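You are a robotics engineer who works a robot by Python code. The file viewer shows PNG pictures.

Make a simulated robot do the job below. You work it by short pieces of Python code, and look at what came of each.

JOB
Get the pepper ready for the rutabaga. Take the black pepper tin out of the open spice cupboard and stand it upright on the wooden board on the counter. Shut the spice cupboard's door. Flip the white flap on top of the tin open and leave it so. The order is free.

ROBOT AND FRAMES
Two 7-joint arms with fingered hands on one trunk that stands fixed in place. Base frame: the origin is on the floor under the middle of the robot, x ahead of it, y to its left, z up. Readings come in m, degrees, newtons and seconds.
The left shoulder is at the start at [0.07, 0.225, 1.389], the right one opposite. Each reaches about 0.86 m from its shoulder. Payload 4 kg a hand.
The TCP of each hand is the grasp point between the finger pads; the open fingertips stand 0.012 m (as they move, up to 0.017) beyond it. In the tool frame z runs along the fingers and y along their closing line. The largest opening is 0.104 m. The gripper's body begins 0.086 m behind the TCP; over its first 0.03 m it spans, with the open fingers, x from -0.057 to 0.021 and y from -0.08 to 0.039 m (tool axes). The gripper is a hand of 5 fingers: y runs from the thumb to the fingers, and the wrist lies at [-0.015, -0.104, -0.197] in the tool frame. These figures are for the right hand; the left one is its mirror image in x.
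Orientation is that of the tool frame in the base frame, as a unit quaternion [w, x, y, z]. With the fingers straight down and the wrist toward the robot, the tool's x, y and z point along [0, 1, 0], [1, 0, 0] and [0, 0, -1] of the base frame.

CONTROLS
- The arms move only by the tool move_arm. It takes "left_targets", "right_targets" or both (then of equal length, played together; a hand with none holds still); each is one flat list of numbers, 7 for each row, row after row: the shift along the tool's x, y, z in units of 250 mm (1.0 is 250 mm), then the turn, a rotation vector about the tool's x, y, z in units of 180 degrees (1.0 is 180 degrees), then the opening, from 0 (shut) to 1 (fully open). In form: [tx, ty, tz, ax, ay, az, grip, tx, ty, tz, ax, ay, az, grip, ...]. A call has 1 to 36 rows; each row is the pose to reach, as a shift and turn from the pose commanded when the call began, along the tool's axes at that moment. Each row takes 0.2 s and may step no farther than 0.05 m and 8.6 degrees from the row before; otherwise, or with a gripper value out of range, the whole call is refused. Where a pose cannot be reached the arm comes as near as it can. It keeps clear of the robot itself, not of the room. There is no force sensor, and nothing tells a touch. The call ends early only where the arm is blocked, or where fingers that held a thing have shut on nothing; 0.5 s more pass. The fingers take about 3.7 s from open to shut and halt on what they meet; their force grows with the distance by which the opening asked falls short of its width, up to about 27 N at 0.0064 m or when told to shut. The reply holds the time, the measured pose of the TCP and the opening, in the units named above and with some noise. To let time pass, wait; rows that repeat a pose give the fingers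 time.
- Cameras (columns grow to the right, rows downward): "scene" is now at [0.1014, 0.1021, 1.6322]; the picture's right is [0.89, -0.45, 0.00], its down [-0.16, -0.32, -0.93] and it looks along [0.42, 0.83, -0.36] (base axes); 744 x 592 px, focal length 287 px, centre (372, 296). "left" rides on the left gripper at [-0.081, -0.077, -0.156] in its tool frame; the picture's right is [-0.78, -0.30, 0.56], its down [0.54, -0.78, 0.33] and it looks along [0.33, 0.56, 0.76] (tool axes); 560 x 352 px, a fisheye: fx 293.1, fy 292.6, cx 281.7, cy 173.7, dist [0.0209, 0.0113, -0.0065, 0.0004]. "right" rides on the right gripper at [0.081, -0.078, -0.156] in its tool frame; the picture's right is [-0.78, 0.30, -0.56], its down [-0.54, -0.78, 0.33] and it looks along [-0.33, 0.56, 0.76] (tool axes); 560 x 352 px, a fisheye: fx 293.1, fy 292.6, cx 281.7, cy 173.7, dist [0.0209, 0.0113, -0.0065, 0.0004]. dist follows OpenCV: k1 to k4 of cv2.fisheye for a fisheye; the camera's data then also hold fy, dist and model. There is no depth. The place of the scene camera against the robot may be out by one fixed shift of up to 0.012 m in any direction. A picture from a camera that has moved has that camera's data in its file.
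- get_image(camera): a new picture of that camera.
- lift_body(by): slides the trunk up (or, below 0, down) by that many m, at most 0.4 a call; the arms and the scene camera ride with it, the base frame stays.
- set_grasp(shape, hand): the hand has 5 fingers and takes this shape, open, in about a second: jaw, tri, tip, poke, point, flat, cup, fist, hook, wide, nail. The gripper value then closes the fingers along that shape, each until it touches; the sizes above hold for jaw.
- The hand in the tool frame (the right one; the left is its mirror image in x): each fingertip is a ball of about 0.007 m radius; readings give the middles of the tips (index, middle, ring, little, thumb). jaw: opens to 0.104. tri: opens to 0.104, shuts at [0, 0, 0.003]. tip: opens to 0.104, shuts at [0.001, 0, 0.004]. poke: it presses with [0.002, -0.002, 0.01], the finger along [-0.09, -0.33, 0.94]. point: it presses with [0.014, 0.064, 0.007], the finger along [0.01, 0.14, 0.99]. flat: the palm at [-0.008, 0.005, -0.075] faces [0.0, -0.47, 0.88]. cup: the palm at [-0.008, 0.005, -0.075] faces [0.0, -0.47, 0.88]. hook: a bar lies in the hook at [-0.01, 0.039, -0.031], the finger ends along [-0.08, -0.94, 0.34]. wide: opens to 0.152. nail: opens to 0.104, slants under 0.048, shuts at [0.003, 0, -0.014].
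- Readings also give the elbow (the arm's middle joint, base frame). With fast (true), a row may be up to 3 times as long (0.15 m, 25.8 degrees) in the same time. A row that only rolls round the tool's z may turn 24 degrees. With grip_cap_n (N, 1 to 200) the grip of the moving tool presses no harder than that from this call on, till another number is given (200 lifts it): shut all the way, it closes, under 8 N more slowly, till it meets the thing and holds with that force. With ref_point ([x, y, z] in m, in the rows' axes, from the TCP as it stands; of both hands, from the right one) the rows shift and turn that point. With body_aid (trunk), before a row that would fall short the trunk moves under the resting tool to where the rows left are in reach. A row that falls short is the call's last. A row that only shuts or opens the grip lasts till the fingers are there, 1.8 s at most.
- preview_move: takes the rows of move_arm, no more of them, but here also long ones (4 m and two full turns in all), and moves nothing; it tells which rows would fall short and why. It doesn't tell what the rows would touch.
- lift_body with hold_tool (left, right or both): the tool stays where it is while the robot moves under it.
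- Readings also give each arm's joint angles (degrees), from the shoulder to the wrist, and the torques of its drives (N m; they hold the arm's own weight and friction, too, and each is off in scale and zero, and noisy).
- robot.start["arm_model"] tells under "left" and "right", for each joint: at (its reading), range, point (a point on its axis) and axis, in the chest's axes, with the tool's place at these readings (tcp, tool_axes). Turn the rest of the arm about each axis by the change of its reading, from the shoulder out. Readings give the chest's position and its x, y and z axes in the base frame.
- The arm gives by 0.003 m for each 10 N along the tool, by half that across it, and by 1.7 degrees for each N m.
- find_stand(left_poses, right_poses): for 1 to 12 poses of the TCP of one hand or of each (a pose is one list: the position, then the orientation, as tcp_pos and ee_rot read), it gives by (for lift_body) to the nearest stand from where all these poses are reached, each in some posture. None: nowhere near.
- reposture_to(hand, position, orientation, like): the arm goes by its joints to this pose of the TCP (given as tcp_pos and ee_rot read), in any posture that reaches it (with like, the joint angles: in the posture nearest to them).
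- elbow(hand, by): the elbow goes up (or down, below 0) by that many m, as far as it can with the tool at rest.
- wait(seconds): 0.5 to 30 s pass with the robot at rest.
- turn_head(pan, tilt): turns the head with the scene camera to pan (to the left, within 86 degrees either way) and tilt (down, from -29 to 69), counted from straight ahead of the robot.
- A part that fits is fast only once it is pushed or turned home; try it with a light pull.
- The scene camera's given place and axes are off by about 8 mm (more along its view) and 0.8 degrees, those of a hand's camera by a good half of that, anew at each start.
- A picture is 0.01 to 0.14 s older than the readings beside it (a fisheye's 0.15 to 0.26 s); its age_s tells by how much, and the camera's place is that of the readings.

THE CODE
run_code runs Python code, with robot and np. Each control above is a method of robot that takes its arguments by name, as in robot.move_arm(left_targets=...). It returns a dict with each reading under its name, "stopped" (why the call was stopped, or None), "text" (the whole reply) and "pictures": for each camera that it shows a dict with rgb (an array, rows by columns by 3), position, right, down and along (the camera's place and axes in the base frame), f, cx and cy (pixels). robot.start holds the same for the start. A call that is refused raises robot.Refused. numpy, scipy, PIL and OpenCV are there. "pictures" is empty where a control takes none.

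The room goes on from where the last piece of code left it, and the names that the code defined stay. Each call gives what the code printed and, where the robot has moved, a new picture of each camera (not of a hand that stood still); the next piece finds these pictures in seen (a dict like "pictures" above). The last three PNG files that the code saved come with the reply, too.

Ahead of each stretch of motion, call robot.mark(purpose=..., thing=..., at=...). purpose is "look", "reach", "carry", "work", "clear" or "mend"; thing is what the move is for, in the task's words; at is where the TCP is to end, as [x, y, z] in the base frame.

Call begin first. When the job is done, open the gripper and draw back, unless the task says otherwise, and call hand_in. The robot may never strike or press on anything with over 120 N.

Request:
begin()

```text
The code runs in /workdir/runs/start0.
time_s: 0.0
left_tcp_pos: [0.3076, 0.4484, 1.6205]
left_ee_rot: [0.0, 0.707, 0.708, 0.001]
left_opening: 0.1035
left_shape: jaw
left_fingertips: [[-0.0057, 0.0579, 0.003], [0.0113, 0.0598, 0.0038], [0.0278, 0.0603, 0.0002], [0.0433, 0.0577, -0.0189], [0.0002, -0.0586, 0.0021]]
left_joint angles: [26.5, 129.5, 17.9, 82.5, 128.2, -98.0, 5.4]
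left_joint torques: [1.42, 12.02, 5.2, -2.46, -0.05, 0.56, 0.12]
left_elbow: [-0.0078, 0.4754, 1.5904]
right_tcp_pos: [0.4408, 0.0153, 1.6211]
right_ee_rot: [-0.001, 0.708, 0.706, 0.001]
right_opening: 0.1036
right_shape: jaw
right_fingertips: [[0.0061, 0.0583, 0.0029], [-0.011, 0.0584, 0.004], [-0.0278, 0.0601, -0.0005], [-0.0431, 0.0576, -0.0184], [-0.0007, -0.0593, 0.0023]]
right_joint angles: [143.6, 8.5, -82.4, 68.0, -78.1, 105.2, -117.7]
right_joint torques: [11.69, 3.08, 5.38, -4.05, -0.74, -0.3, -0.14]
right_elbow: [0.2616, -0.2547, 1.6541]
trunk travel left (down, up): [-0.884, 0.056]
chest position: [0.0005, -0.0001, 1.3898]
chest axes: [[1.0, -0.0002, -0.0001], [0.0002, 1.0, -0.0002], [0.0001, 0.0002, 1.0]]
head pan, tilt: [63.3, 21.1]
at 0 s; pictures: scene, right, left
```

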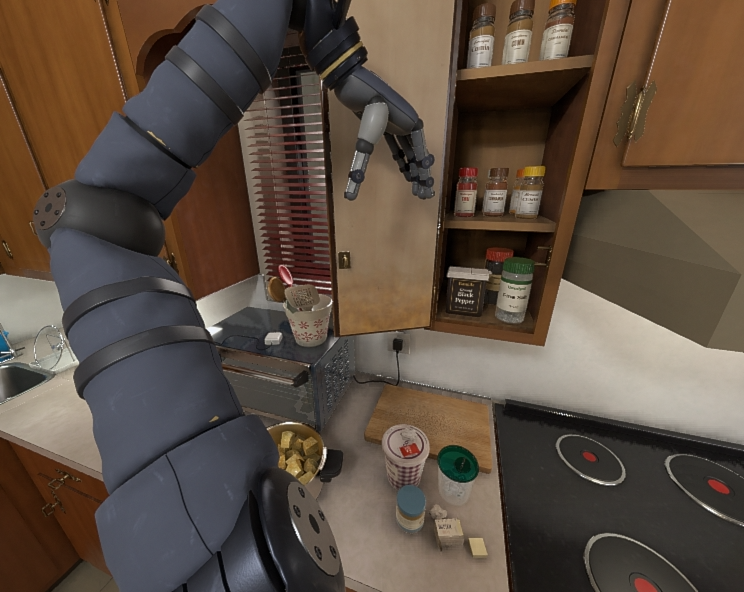

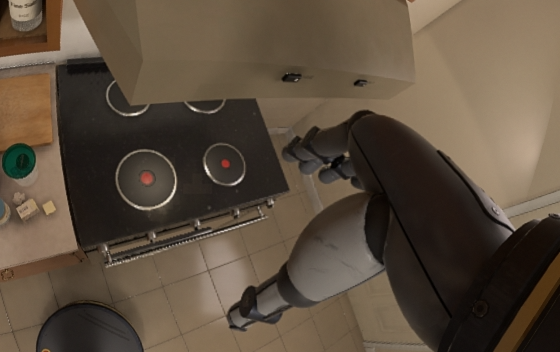

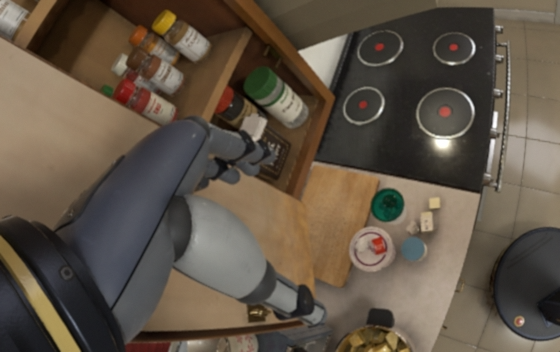

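```python
import numpy as np, cv2, json
from PIL import Image
s=robot.start
print(s.keys())
for k,v in s.items():
    if k not in('pictures','text'): print(k,v)
for c,p in s['pictures'].items():
    print(c,{k:(v if k!='rgb' else v.shape) for k,v in p.items()})
def crop(p,x0,y0,x1,y1,sc,name):
    im=Image.fromarray(p['rgb'] if isinstance(p,dict) else p).crop((x0,y0,x1,y1))
    im=im.resize((int((x1-x0)*sc),int((y1-y0)*sc)),Image.LANCZOS); im.save(name)
crop(s['pictures']['scene'],400,200,600,380,5,'a.png')
crop(s['pictures']['left'],160,30,400,230,4.5,'b.png')
crop(s['pictures']['scene'],200,0,744,592,1.8,'c.png')
```

```text
dict_keys(['stopped', 'text', 'time_s', 'left_tcp_pos', 'left_ee_rot', 'left_opening', 'left_shape', 'left_fingertips', 'left_joint angles', 'left_joint torques', 'left_elbow', 'right_tcp_pos', 'right_ee_rot', 'right_opening', 'right_shape', 'right_fingertips', 'right_joint angles', 'right_joint torques', 'right_elbow', 'trunk travel left (down, up)', 'chest position', 'chest axes', 'head pan, tilt', 'pictures', 'arm_model'])
stopped None
time_s 0.0
left_tcp_pos [0.3076, 0.4484, 1.6205]
left_ee_rot [0.0, 0.707, 0.708, 0.001]
left_opening 0.1035
left_shape jaw
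left_fingertips [[-0.0057, 0.0579, 0.003], [0.0113, 0.0598, 0.0038], [0.0278, 0.0603, 0.0002], [0.0433, 0.0577, -0.0189], [0.0002, -0.0586, 0.0021]]
left_joint angles [26.5, 129.5, 17.9, 82.5, 128.2, -98.0, 5.4]
left_joint torques [1.42, 12.02, 5.2, -2.46, -0.05, 0.56, 0.12]
left_elbow [-0.0078, 0.4754, 1.5904]
right_tcp_pos [0.4408, 0.0153, 1.6211]
right_ee_rot [-0.001, 0.708, 0.706, 0.001]
right_opening 0.1036
right_shape jaw
right_fingertips [[0.0061, 0.0583, 0.0029], [-0.011, 0.0584, 0.004], [-0.0278, 0.0601, -0.0005], [-0.0431, 0.0576, -0.0184], [-0.0007, -0.0593, 0.0023]]
right_joint angles [143.6, 8.5, -82.4, 68.0, -78.1, 105.2, -117.7]
right_joint torques [11.69, 3.08, 5.38, -4.05, -0.74, -0.3, -0.14]
right_elbow [0.2616, -0.2547, 1.6541]
trunk travel left (down, up) [-0.884, 0.056]
chest position [0.0005, -0.0001, 1.3898]
chest axes [[1.0, -0.0002, -0.0001], [0.0002, 1.0, -0.0002], [0.0001, 0.0002, 1.0]]
head pan, tilt [63.3, 21.1]
arm_model {'left': {'at': [26.5, 129.48, 17.85, 82.51, 128.16, -97.99, 5.45], 'range': [[-66.0, 170.0], [-23.0, 147.0], [-147.0, 147.0], [2.0, 144.0], [-164.0, 164.0], [-115.0, 115.0], [-172.0, 172.0]], 'point': [[0.0698, 0.1548, 0.0001], [0.0698, 0.2248, 0.0001], [0.0417, 0.3012, 0.0565], [-0.0089, 0.4755, 0.2006], [0.0532, 0.4822, 0.2802], [0.2014, 0.4626, 0.4289], [0.2345, 0.4626, 0.385]], 'axis': [[0.0, -1.0, -0.0002], [0.8949, -0.0001, 0.4463], [0.2838, -0.7718, -0.5691], [0.6023, 0.6053, -0.5205], [-0.7028, 0.0928, -0.7053], [-0.0744, -0.9956, -0.0568], [-0.6029, -0.0005, 0.7978]], 'slides': [False, False, False, False, False, False, False], 'tcp': [0.3061, 0.4477, 0.2318], 'tool_axes': [[-0.0013, 1.0, -0.0004], [1.0, 0.0013, 0.0013], [0.0013, -0.0004, -1.0]]}, 'right': {'at': [143.64, 8.5, -82.37, 68.03, -78.07, 105.22, -117.66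], 'range': [[-66.0, 170.0], [-23.0, 147.0], [-147.0, 147.0], [2.0, 144.0], [-164.0, 164.0], [-115.0, 115.0], [-172.0, 172.0]], 'point': [[0.0698, -0.1552, 0.0001], [0.0698, -0.2252, 0.0], [0.1279, -0.2399, 0.0789], [0.2629, -0.2545, 0.2668], [0.2938, -0.1799, 0.3278], [0.3361, 0.0001, 0.4291], [0.3692, 0.0001, 0.3852]], 'axis': [[0.0, -1.0, -0.0002], [0.8054, 0.0001, -0.5928], [0.5863, -0.148, 0.7965], [-0.8099, -0.1314, 0.5717], [0.2007, 0.8537, 0.4805], [-0.7067, 0.4659, -0.5325], [0.602, 0.0005, -0.7985]], 'slides': [False, False, False, False, False, False, False], 'tcp': [0.4406, 0.0153, 0.2319], 'tool_axes': [[0.0012, 1.0, 0.0015], [1.0, -0.0013, 0.0002], [0.0002, 0.0015, -1.0]]}}
scene {'position': array([0.1014, 0.1021, 1.6322]), 'right': array([ 0.8935, -0.4492,  0.    ]), 'down': array([-0.1618, -0.3218, -0.9329]), 'along': array([ 0.419 ,  0.8335, -0.3602]), 'f': 287.0, 'cx': 372.0, 'cy': 296.0, 'age_s': 0.023, 'rgb': (592, 744, 3)}
right {'position': array([0.364 , 0.097 , 1.7768]), 'right': array([ 0.2961, -0.7769,  0.5556]), 'down': array([-0.7774, -0.534 , -0.3323]), 'along': array([ 0.5548, -0.3336, -0.7622]), 'f': 293.1, 'cx': 281.7, 'cy': 173.7, 'fy': 292.6, 'dist': array([ 0.0209,  0.0113, -0.0065,  0.0004]), 'model': 'fisheye', 'age_s': 0.176, 'rgb': (352, 560, 3)}
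left {'position': array([0.2292, 0.3663, 1.7762]), 'right': array([-0.2953, -0.7761, -0.557 ]), 'down': array([-0.7766,  0.5346, -0.3332]), 'along': array([ 0.5564,  0.3343, -0.7607]), 'f': 293.1, 'cx': 281.7, 'cy': 173.7, 'fy': 292.6, 'dist': array([ 0.0209,  0.0113, -0.0065,  0.0004]), 'model': 'fisheye', 'age_s': 0.216, 'rgb': (352, 560, 3)}
at 0 s; pictures: a.png, b.png, c.png
```

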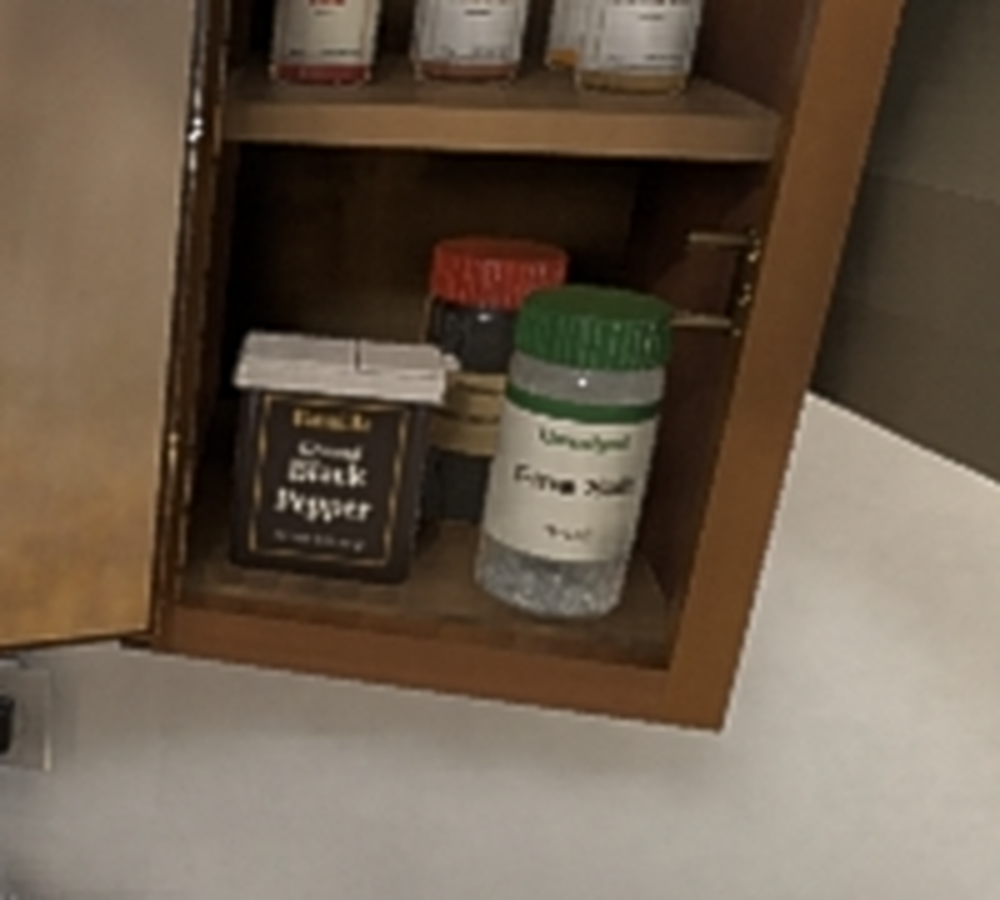

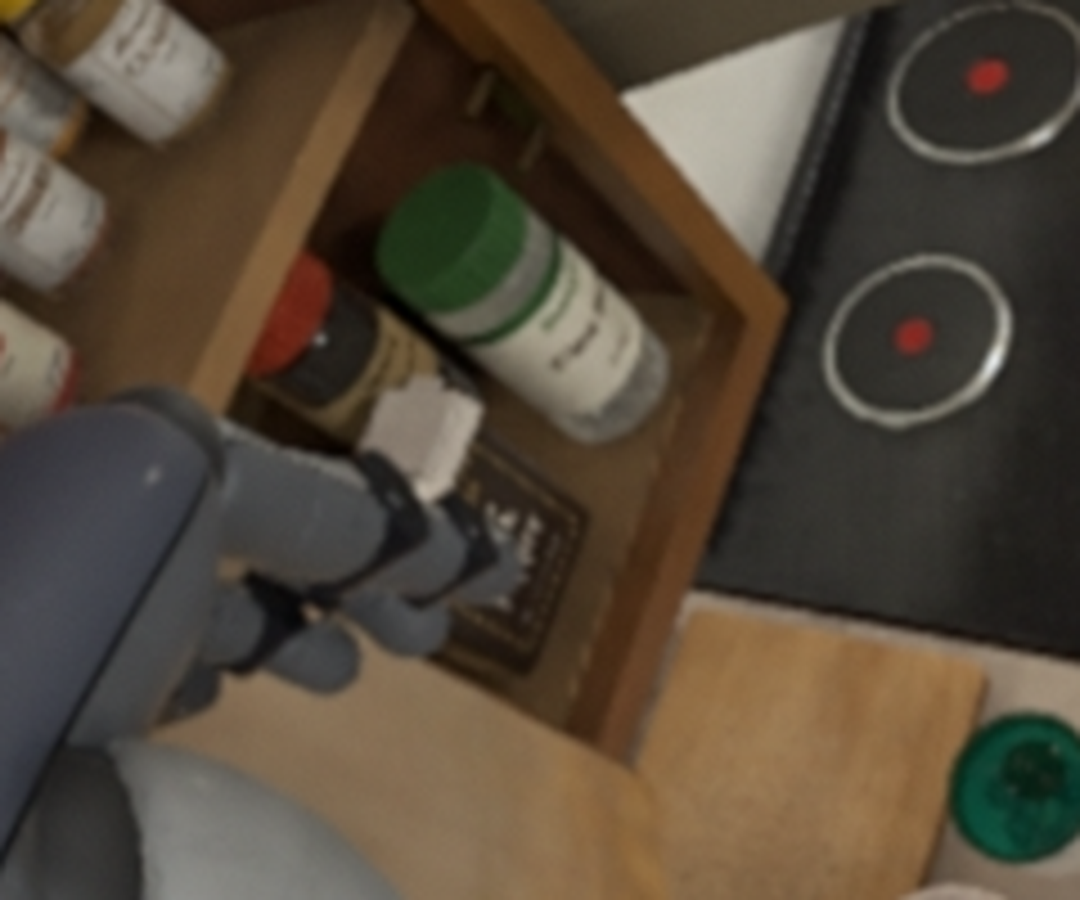

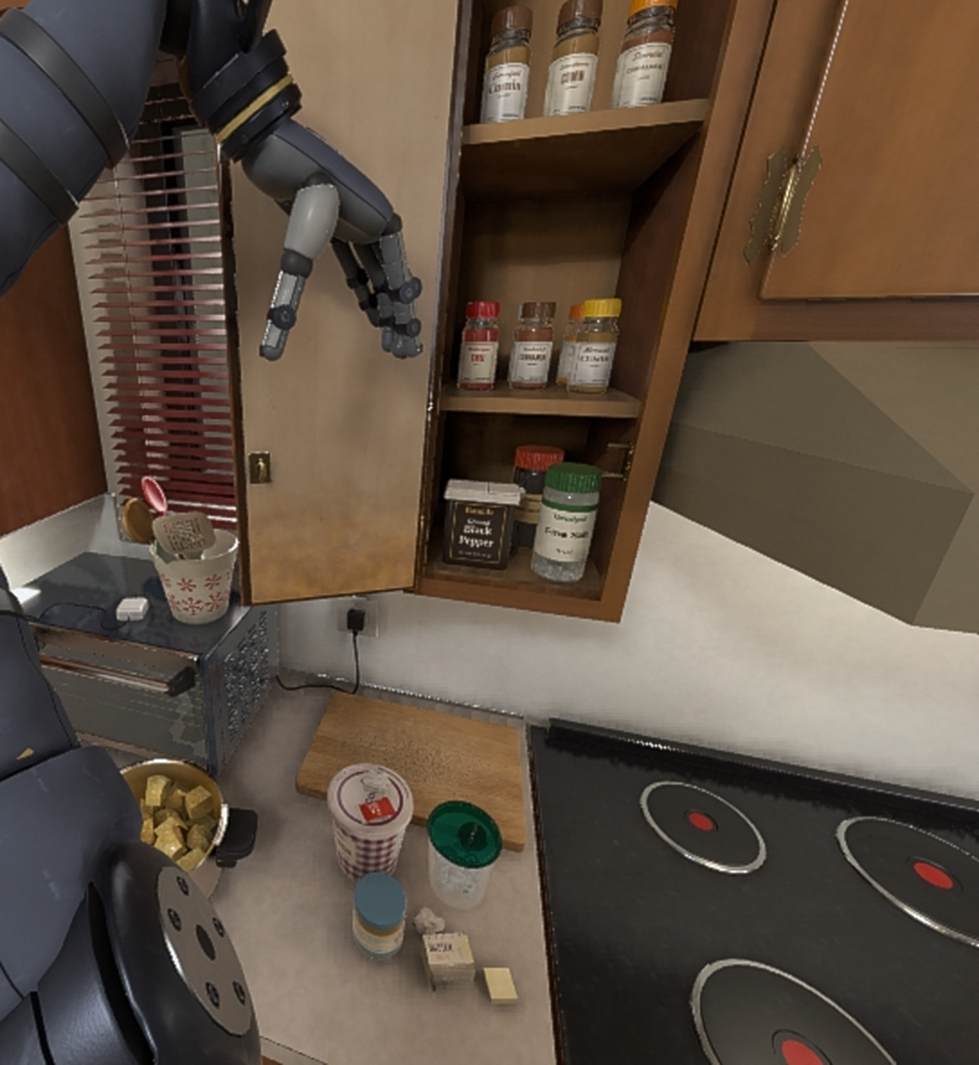

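```python
from scipy.spatial.transform import Rotation as Rot
from scipy.optimize import least_squares
def getpic(cam,n=1):
    ps=[]
    for i in range(n):
        r=robot.get_image(camera=cam)
        ps.append(r['pictures'][cam])
    p=dict(ps[-1]); p['rgb']=np.mean([q['rgb'].astype(float) for q in ps],axis=0).round().astype(np.uint8)
    for k in('position','right','down','along'): p[k]=np.mean([q[k] for q in ps],axis=0)
    return p
def ray(p,u,v):
    if p.get('model')=='fisheye':
        K=np.array([[p['f'],0,p['cx']],[0,p['fy'],p['cy']],[0,0,1]])
        x=(u-p['cx'])/p['f']; y=(v-p['cy'])/p['fy']; td=np.hypot(x,y); t=td; k=p['dist']
        for i in range(30): t=td/(1+k[0]*t**2+k[1]*t**4+k[2]*t**6+k[3]*t**8)
        d=np.array([np.sin(t)*x/max(td,1e-9),np.sin(t)*y/max(td,1e-9),np.cos(t)])
    else:
        d=np.array([(u-p['cx'])/p['f'],(v-p['cy'])/p['f'],1.])
    w=d[0]*p['right']+d[1]*p['down']+d[2]*p['along']
    return np.array(p['position']),w/np.linalg.norm(w)
def proj(p,X):
    X=np.atleast_2d(X)-p['position']
    x=X@p['right'];y=X@p['down'];z=X@p['along']
    if p.get('model')=='fisheye':
        r=np.hypot(x,y);t=np.arctan2(r,z);k=p['dist']
        td=t*(1+k[0]*t**2+k[1]*t**4+k[2]*t**6+k[3]*t**8)
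        o=np.stack([p['cx']+p['f']*td*x/np.maximum(r,1e-9),p['cy']+p['fy']*td*y/np.maximum(r,1e-9)],1)
    else: o=np.stack([p['cx']+p['f']*x/z,p['cy']+p['f']*y/z],1)
    return o[0] if len(o)==1 else o
def tri(*obs):
    A=np.zeros((3,3));b=np.zeros(3);R=[]
    for p,u,v in obs:
        o,d=ray(p,u,v);M=np.eye(3)-np.outer(d,d);A+=M;b+=M@o;R.append((o,M))
    X=np.linalg.solve(A,b)
    return X.round(4),[round(float(np.linalg.norm(M@(X-o))),4) for o,M in R]
def onplane(p,u,v,n,d0):
    o,d=ray(p,u,v);n=np.array(n,float);t=(d0-o@n)/(d@n);return o+t*d
from PIL import ImageDraw
def cropg(p,x0,y0,x1,y1,sc,name,step=10,gamma=1.0,pts=None,lines=None):
    a=p['rgb'] if isinstance(p,dict) else p
    a=(255*(a/255.)**gamma).astype(np.uint8)
    im=Image.fromarray(a).crop((x0,y0,x1,y1)).resize((int((x1-x0)*sc),int((y1-y0)*sc)),Image.BICUBIC)
    d=ImageDraw.Draw(im)
    T=lambda u,v:((u+.5-x0)*sc,(v+.5-y0)*sc)
    if step:
        for x in range((x0//step+1)*step,x1,step):
            X=T(x,0)[0]; d.line([X,0,X,8],fill=(0,255,255)); d.text((X-8,9),str(x),fill=(0,255,255))
            for y in range((y0//step+1)*step,y1,step):
                Y=T(0,y)[1]; d.ellipse([X-1,Y-1,X+1,Y+1],fill=(0,255,255))
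        for y in range((y0//step+1)*step,y1,step):
            Y=T(0,y)[1]; d.line([0,Y,8,Y],fill=(0,255,255)); d.text((10,Y-5),str(y),fill=(0,255,255))
    if pts is not None:
        for X in pts:
            u,v=T(*proj(p,X)); d.ellipse([u-3,v-3,u+3,v+3],outline=(255,0,255))
    if lines is not None:
        for A,B in lines:
            uv=proj(p,np.linspace(A,B,12)); d.line([c for q in uv for c in T(*q)],fill=(255,0,255))
    im.save(name)
S0=getpic('scene',6);L0=getpic('left',6);R0=getpic('right',6)
cropg(S0,425,205,575,355,7,'a.png',gamma=0.7)
cropg(L0,200,20,360,220,6,'b.png',gamma=0.7)
cropg(R0,0,0,160,290,4,'c.png',step=20,gamma=0.7)
```

```text
at 0 s; pictures: a.png, b.png, c.png
```

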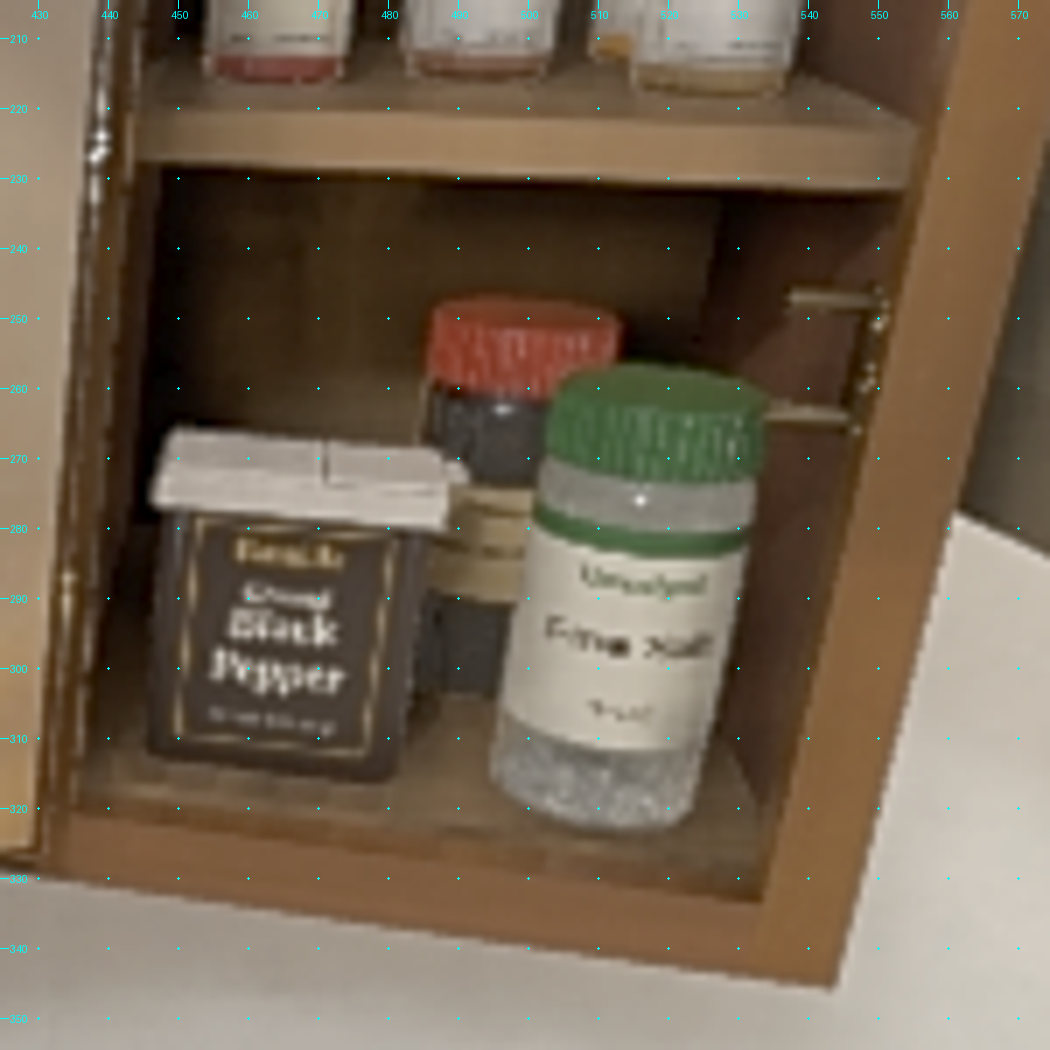

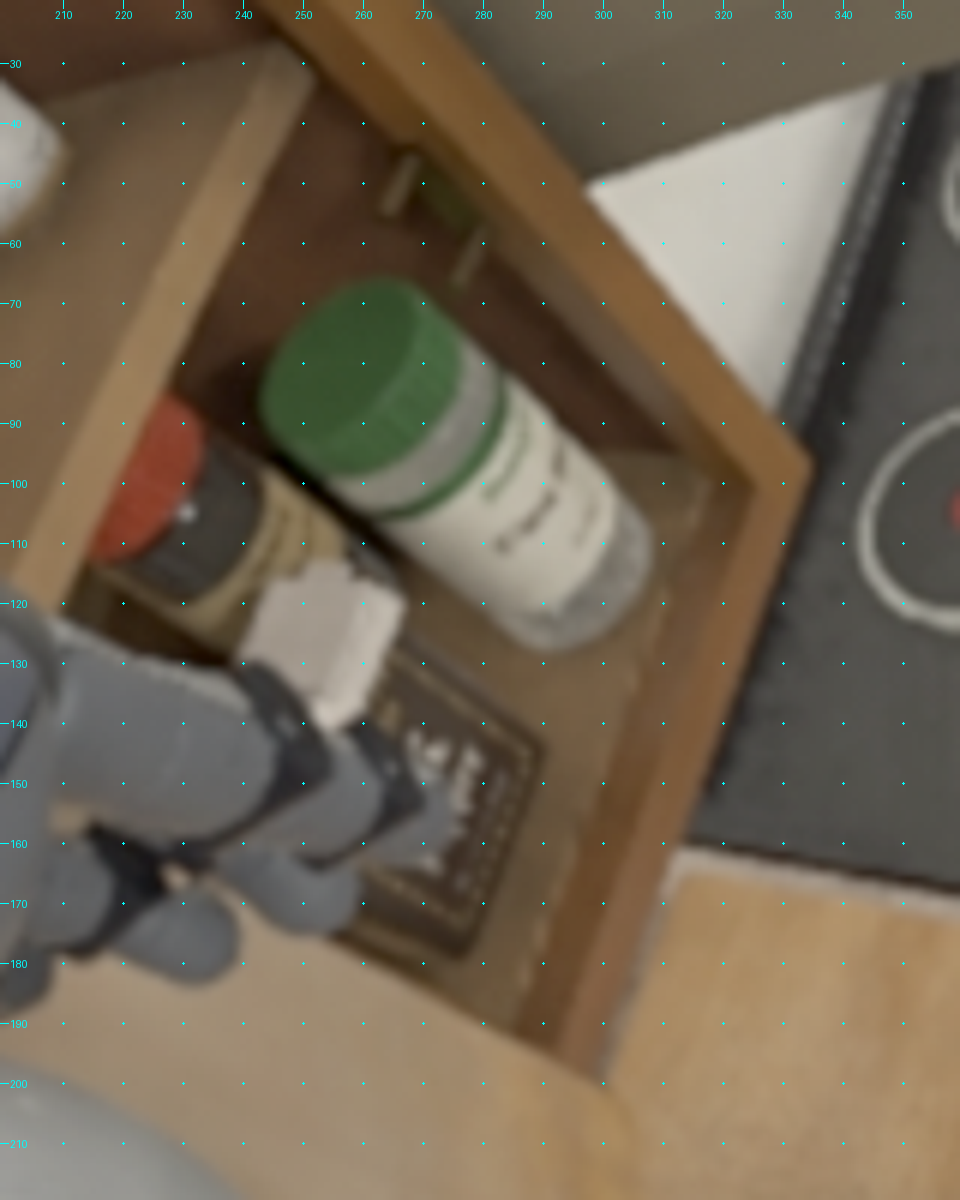

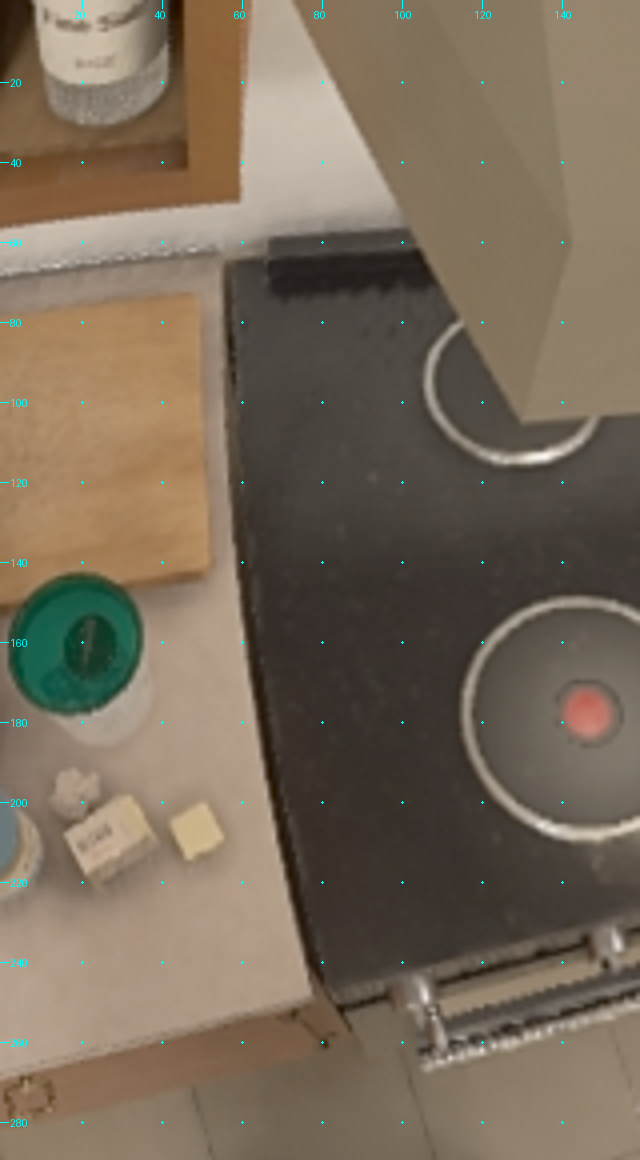

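```python
cropg(S0,320,370,620,592,3.6,'a.png',step=20,gamma=0.8)
cropg(L0,280,80,500,352,4.2,'b.png',step=20,gamma=0.8)
cropg(S0,290,220,450,360,6.5,'c.png',step=10,gamma=0.8)
```

```text
at 0 s; pictures: a.png, b.png, c.png
```

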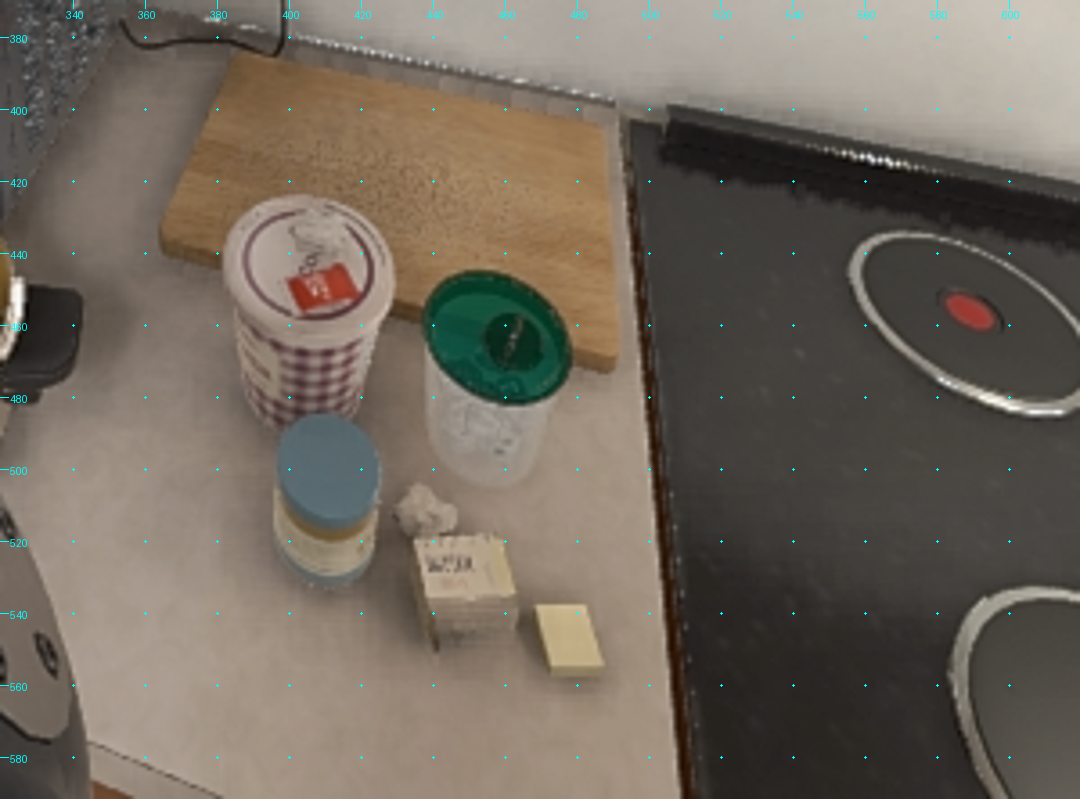

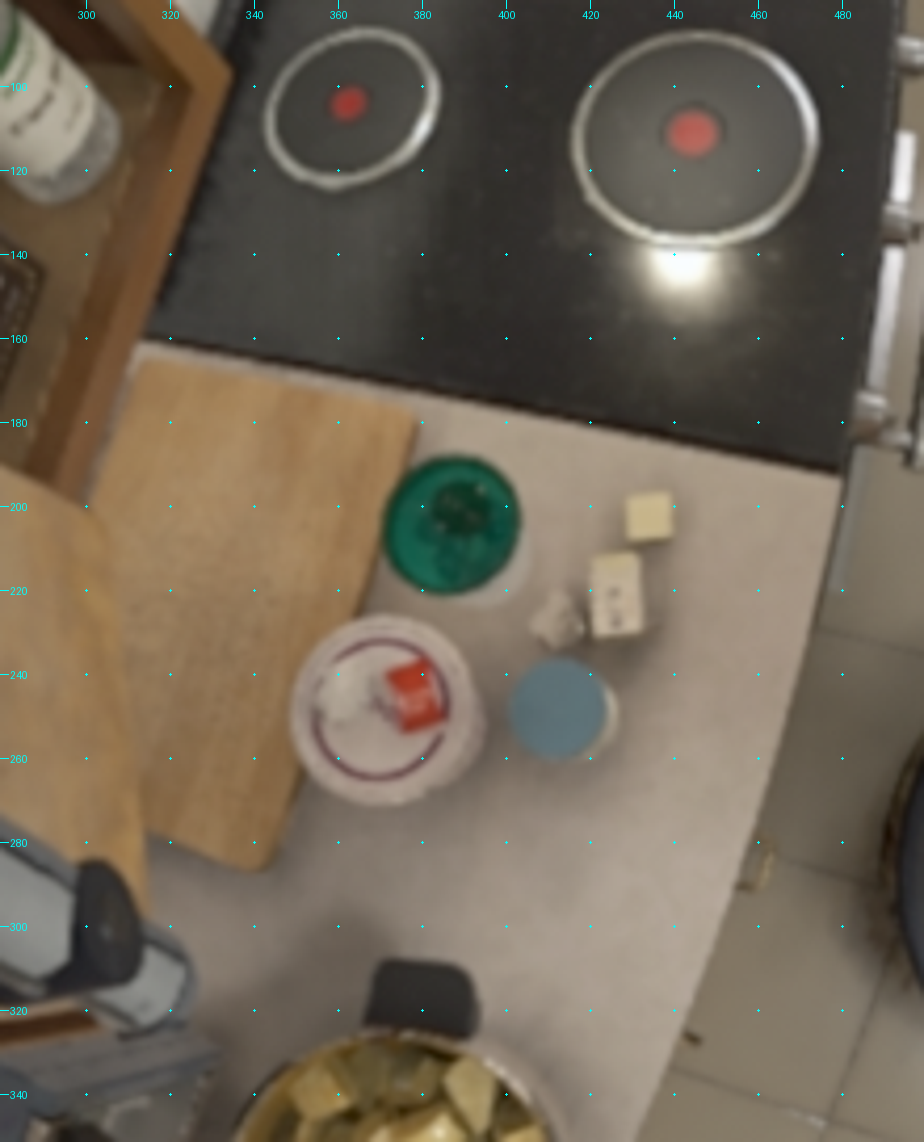

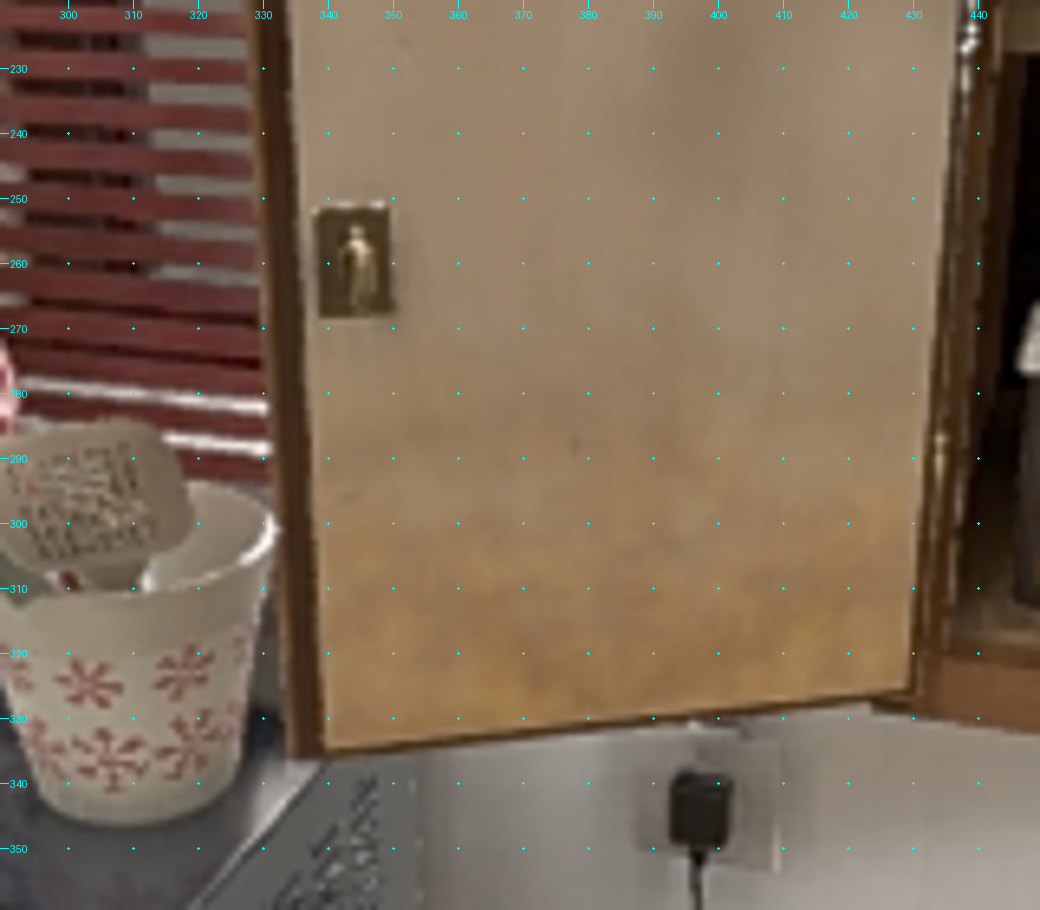

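```python
F={
'cup_br_out':[(S0,543.3,345.7),(L0,335,97),(R0,59.5,49.7)],
'cup_br_in':[(S0,533,333.5),(L0,324.8,100.3),(R0,46.3,41.7)],
'tin_bot_r':[(S0,481,316.3),(L0,290,143.5)],
'tin_bot_l':[(S0,445.3,312.5),(L0,277,179.7)],
'tab':[(S0,490.5,271.5),(L0,255,113.3)],
'lid_br':[(S0,488.2,280.3),(L0,267,120)],
'burn1':[(S0,589.3,456),(L0,362.5,104)],
'burn2':[(S0,646,587),(L0,444.5,111.3),(R0,146.3,177.8)],
'board_fr':[(S0,490.7,468.5),(L0,377.5,178),(R0,51.7,141.7)],
'board_br':[(S0,486.7,404.5),(L0,313,165),(R0,48.5,73)],
'board_fl':[(S0,363.8,434.5),(L0,342,286.5)],
'green':[(S0,457.7,463.3),(L0,387,204.5),(R0,18.5,160.3)],
'blue':[(S0,411,499),(L0,412.5,248)],
'yog':[(S0,405.3,442),(L0,370,248.5)],
'butter':[(S0,477.7,546),(L0,434,202.3),(R0,48.5,206.8)],
'salt_top':[(S0,518,261.7),(L0,256.5,80.5)],
'latch':[(S0,344.3,259.5),(L0,258,313)],
'door_hb':[(S0,429.3,325.5),(L0,300,200)],
'pin1':[(S0,537,247),(L0,264,55)],
}
P={}
for k,o in F.items():
    P[k],e=tri(*o); print(k,P[k],e)
cropg(L0,100,220,340,352,4.5,'b.png',step=20,gamma=0.8)
cropg(R0,60,0,460,200,2.7,'c.png',step=20,gamma=0.8)
cropg(S0,540,60,744,380,3.3,'a.png',step=20,gamma=0.8)
```

```text
cup_br_out [0.637  0.3926 1.3304] [0.0043, 0.0015, 0.0032]
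cup_br_in [0.6226 0.4108 1.3532] [0.0035, 0.0025, 0.0034]
tin_bot_r [0.5802 0.5109 1.3601] [0.0013, 0.0013]
tin_bot_l [0.5259 0.564  1.3592] [0.0029, 0.0029]
tab [0.5912 0.5114 1.463 ] [0.0031, 0.0031]
lid_br [0.576  0.5015 1.4483] [0.0026, 0.0026]
burn1 [0.8843 0.3456 0.9481] [0.0014, 0.0014]
burn2 [0.6814 0.1384 0.9452] [0.0053, 0.0025, 0.0071]
board_fr [0.6099 0.4324 0.9525] [0.0045, 0.004, 0.008]
board_br [0.7788 0.6017 0.9559] [0.0045, 0.0045, 0.0076]
board_fl [0.3658 0.675  0.959 ] [0.0026, 0.0026]
green [0.4946 0.44   1.0298] [0.0027, 0.0021, 0.0045]
blue [0.365  0.4386 1.0018] [0.0004, 0.0004]
yog [0.4074 0.5301 1.0534] [0.0008, 0.0008]
butter [0.456  0.3265 0.9444] [0.003, 0.0023, 0.0052]
salt_top [0.6251 0.476  1.489 ] [0.0035, 0.0035]
latch [0.2837 0.5721 1.5082] [0.0012, 0.0012]
door_hb [0.4655 0.5403 1.3507] [0.0049, 0.0049]
pin1 [0.611  0.4336 1.528 ] [0.0033, 0.0033]
at 0 s; pictures: b.png, c.png, a.png
```

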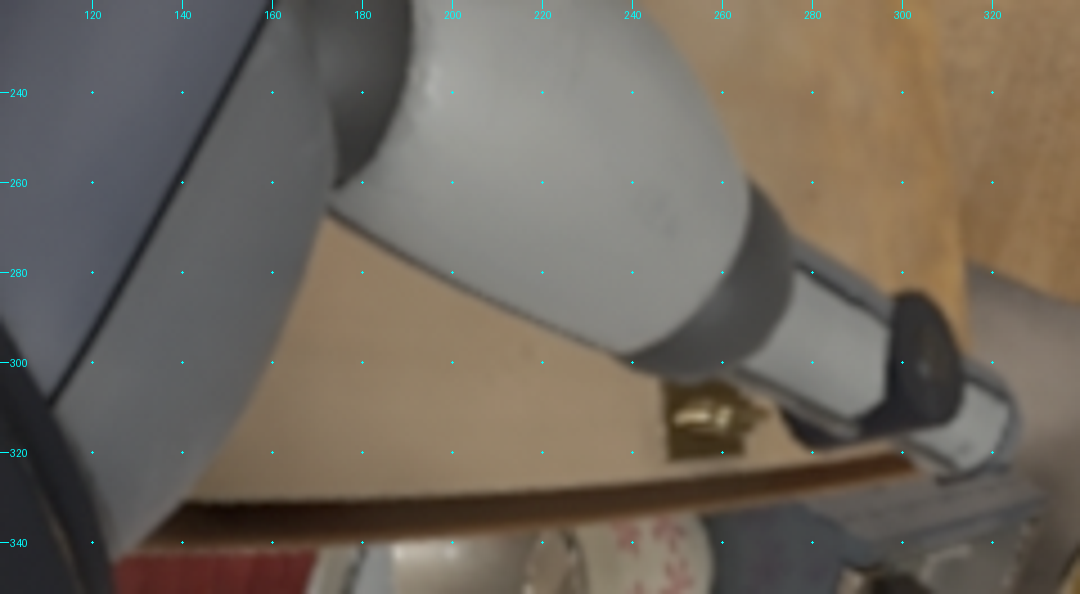

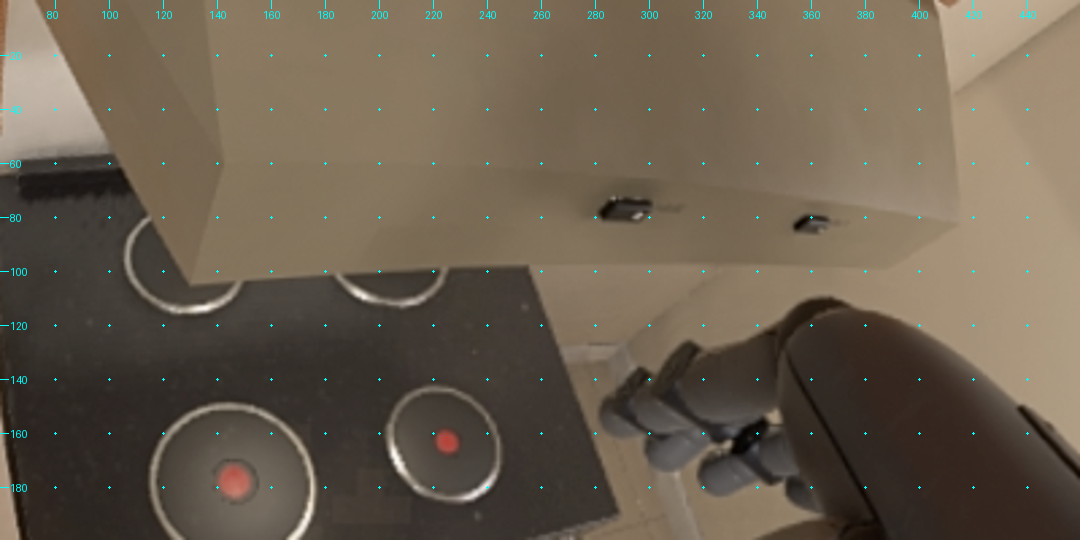

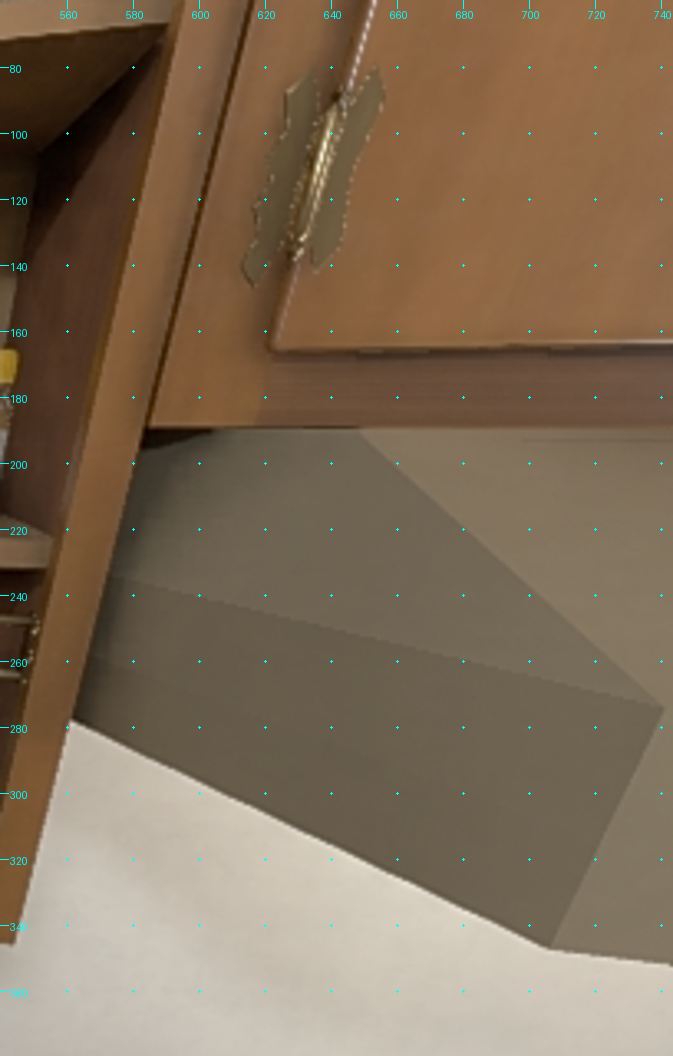

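```python
def q2R(q): return Rot.from_quat([q[1],q[2],q[3],q[0]]).as_matrix()
def R2q(R):
    q=Rot.from_matrix(R).as_quat(); return [q[3],q[0],q[1],q[2]]
def tips(r,h): return np.array(r[h+'_tcp_pos'])+np.array(r[h+'_fingertips'])@q2R(r[h+'_ee_rot']).T
r=robot.get_image(camera='scene'); print(r.keys()); print(r['text'])
tl=tips(s,'left');tr=tips(s,'right')
cropg(S0,290,0,450,210,5,'a.png',pts=tl,gamma=0.8)
cropg(L0,160,100,340,340,4.4,'b.png',pts=tl,gamma=0.8)
cropg(R0,210,100,400,340,4.4,'c.png',pts=tr,gamma=0.7)
print(proj(S0,tl),proj(L0,tl),proj(R0,tr))
```

```text
dict_keys(['stopped', 'text', 'taken', 'pictures'])
taken
[[431.53114173 196.44081449]
 [425.22492974 196.60105431]
 [418.96337104 193.65756509]
 [412.2525398  179.96762886]
 [352.848078   197.20174988]] [[266.86607266 157.76374605]
 [250.41035166 168.32913859]
 [232.2829021  177.46623113]
 [202.34995742 182.69754571]
 [312.98164165 312.37339173]] [[295.93334707 157.9929097 ]
 [311.73810716 170.60400133]
 [331.32691349 178.47150647]
 [360.16766169 184.09894035]
 [249.57288932 315.54892957]]
at 0 s; pictures: a.png, b.png, c.png
```

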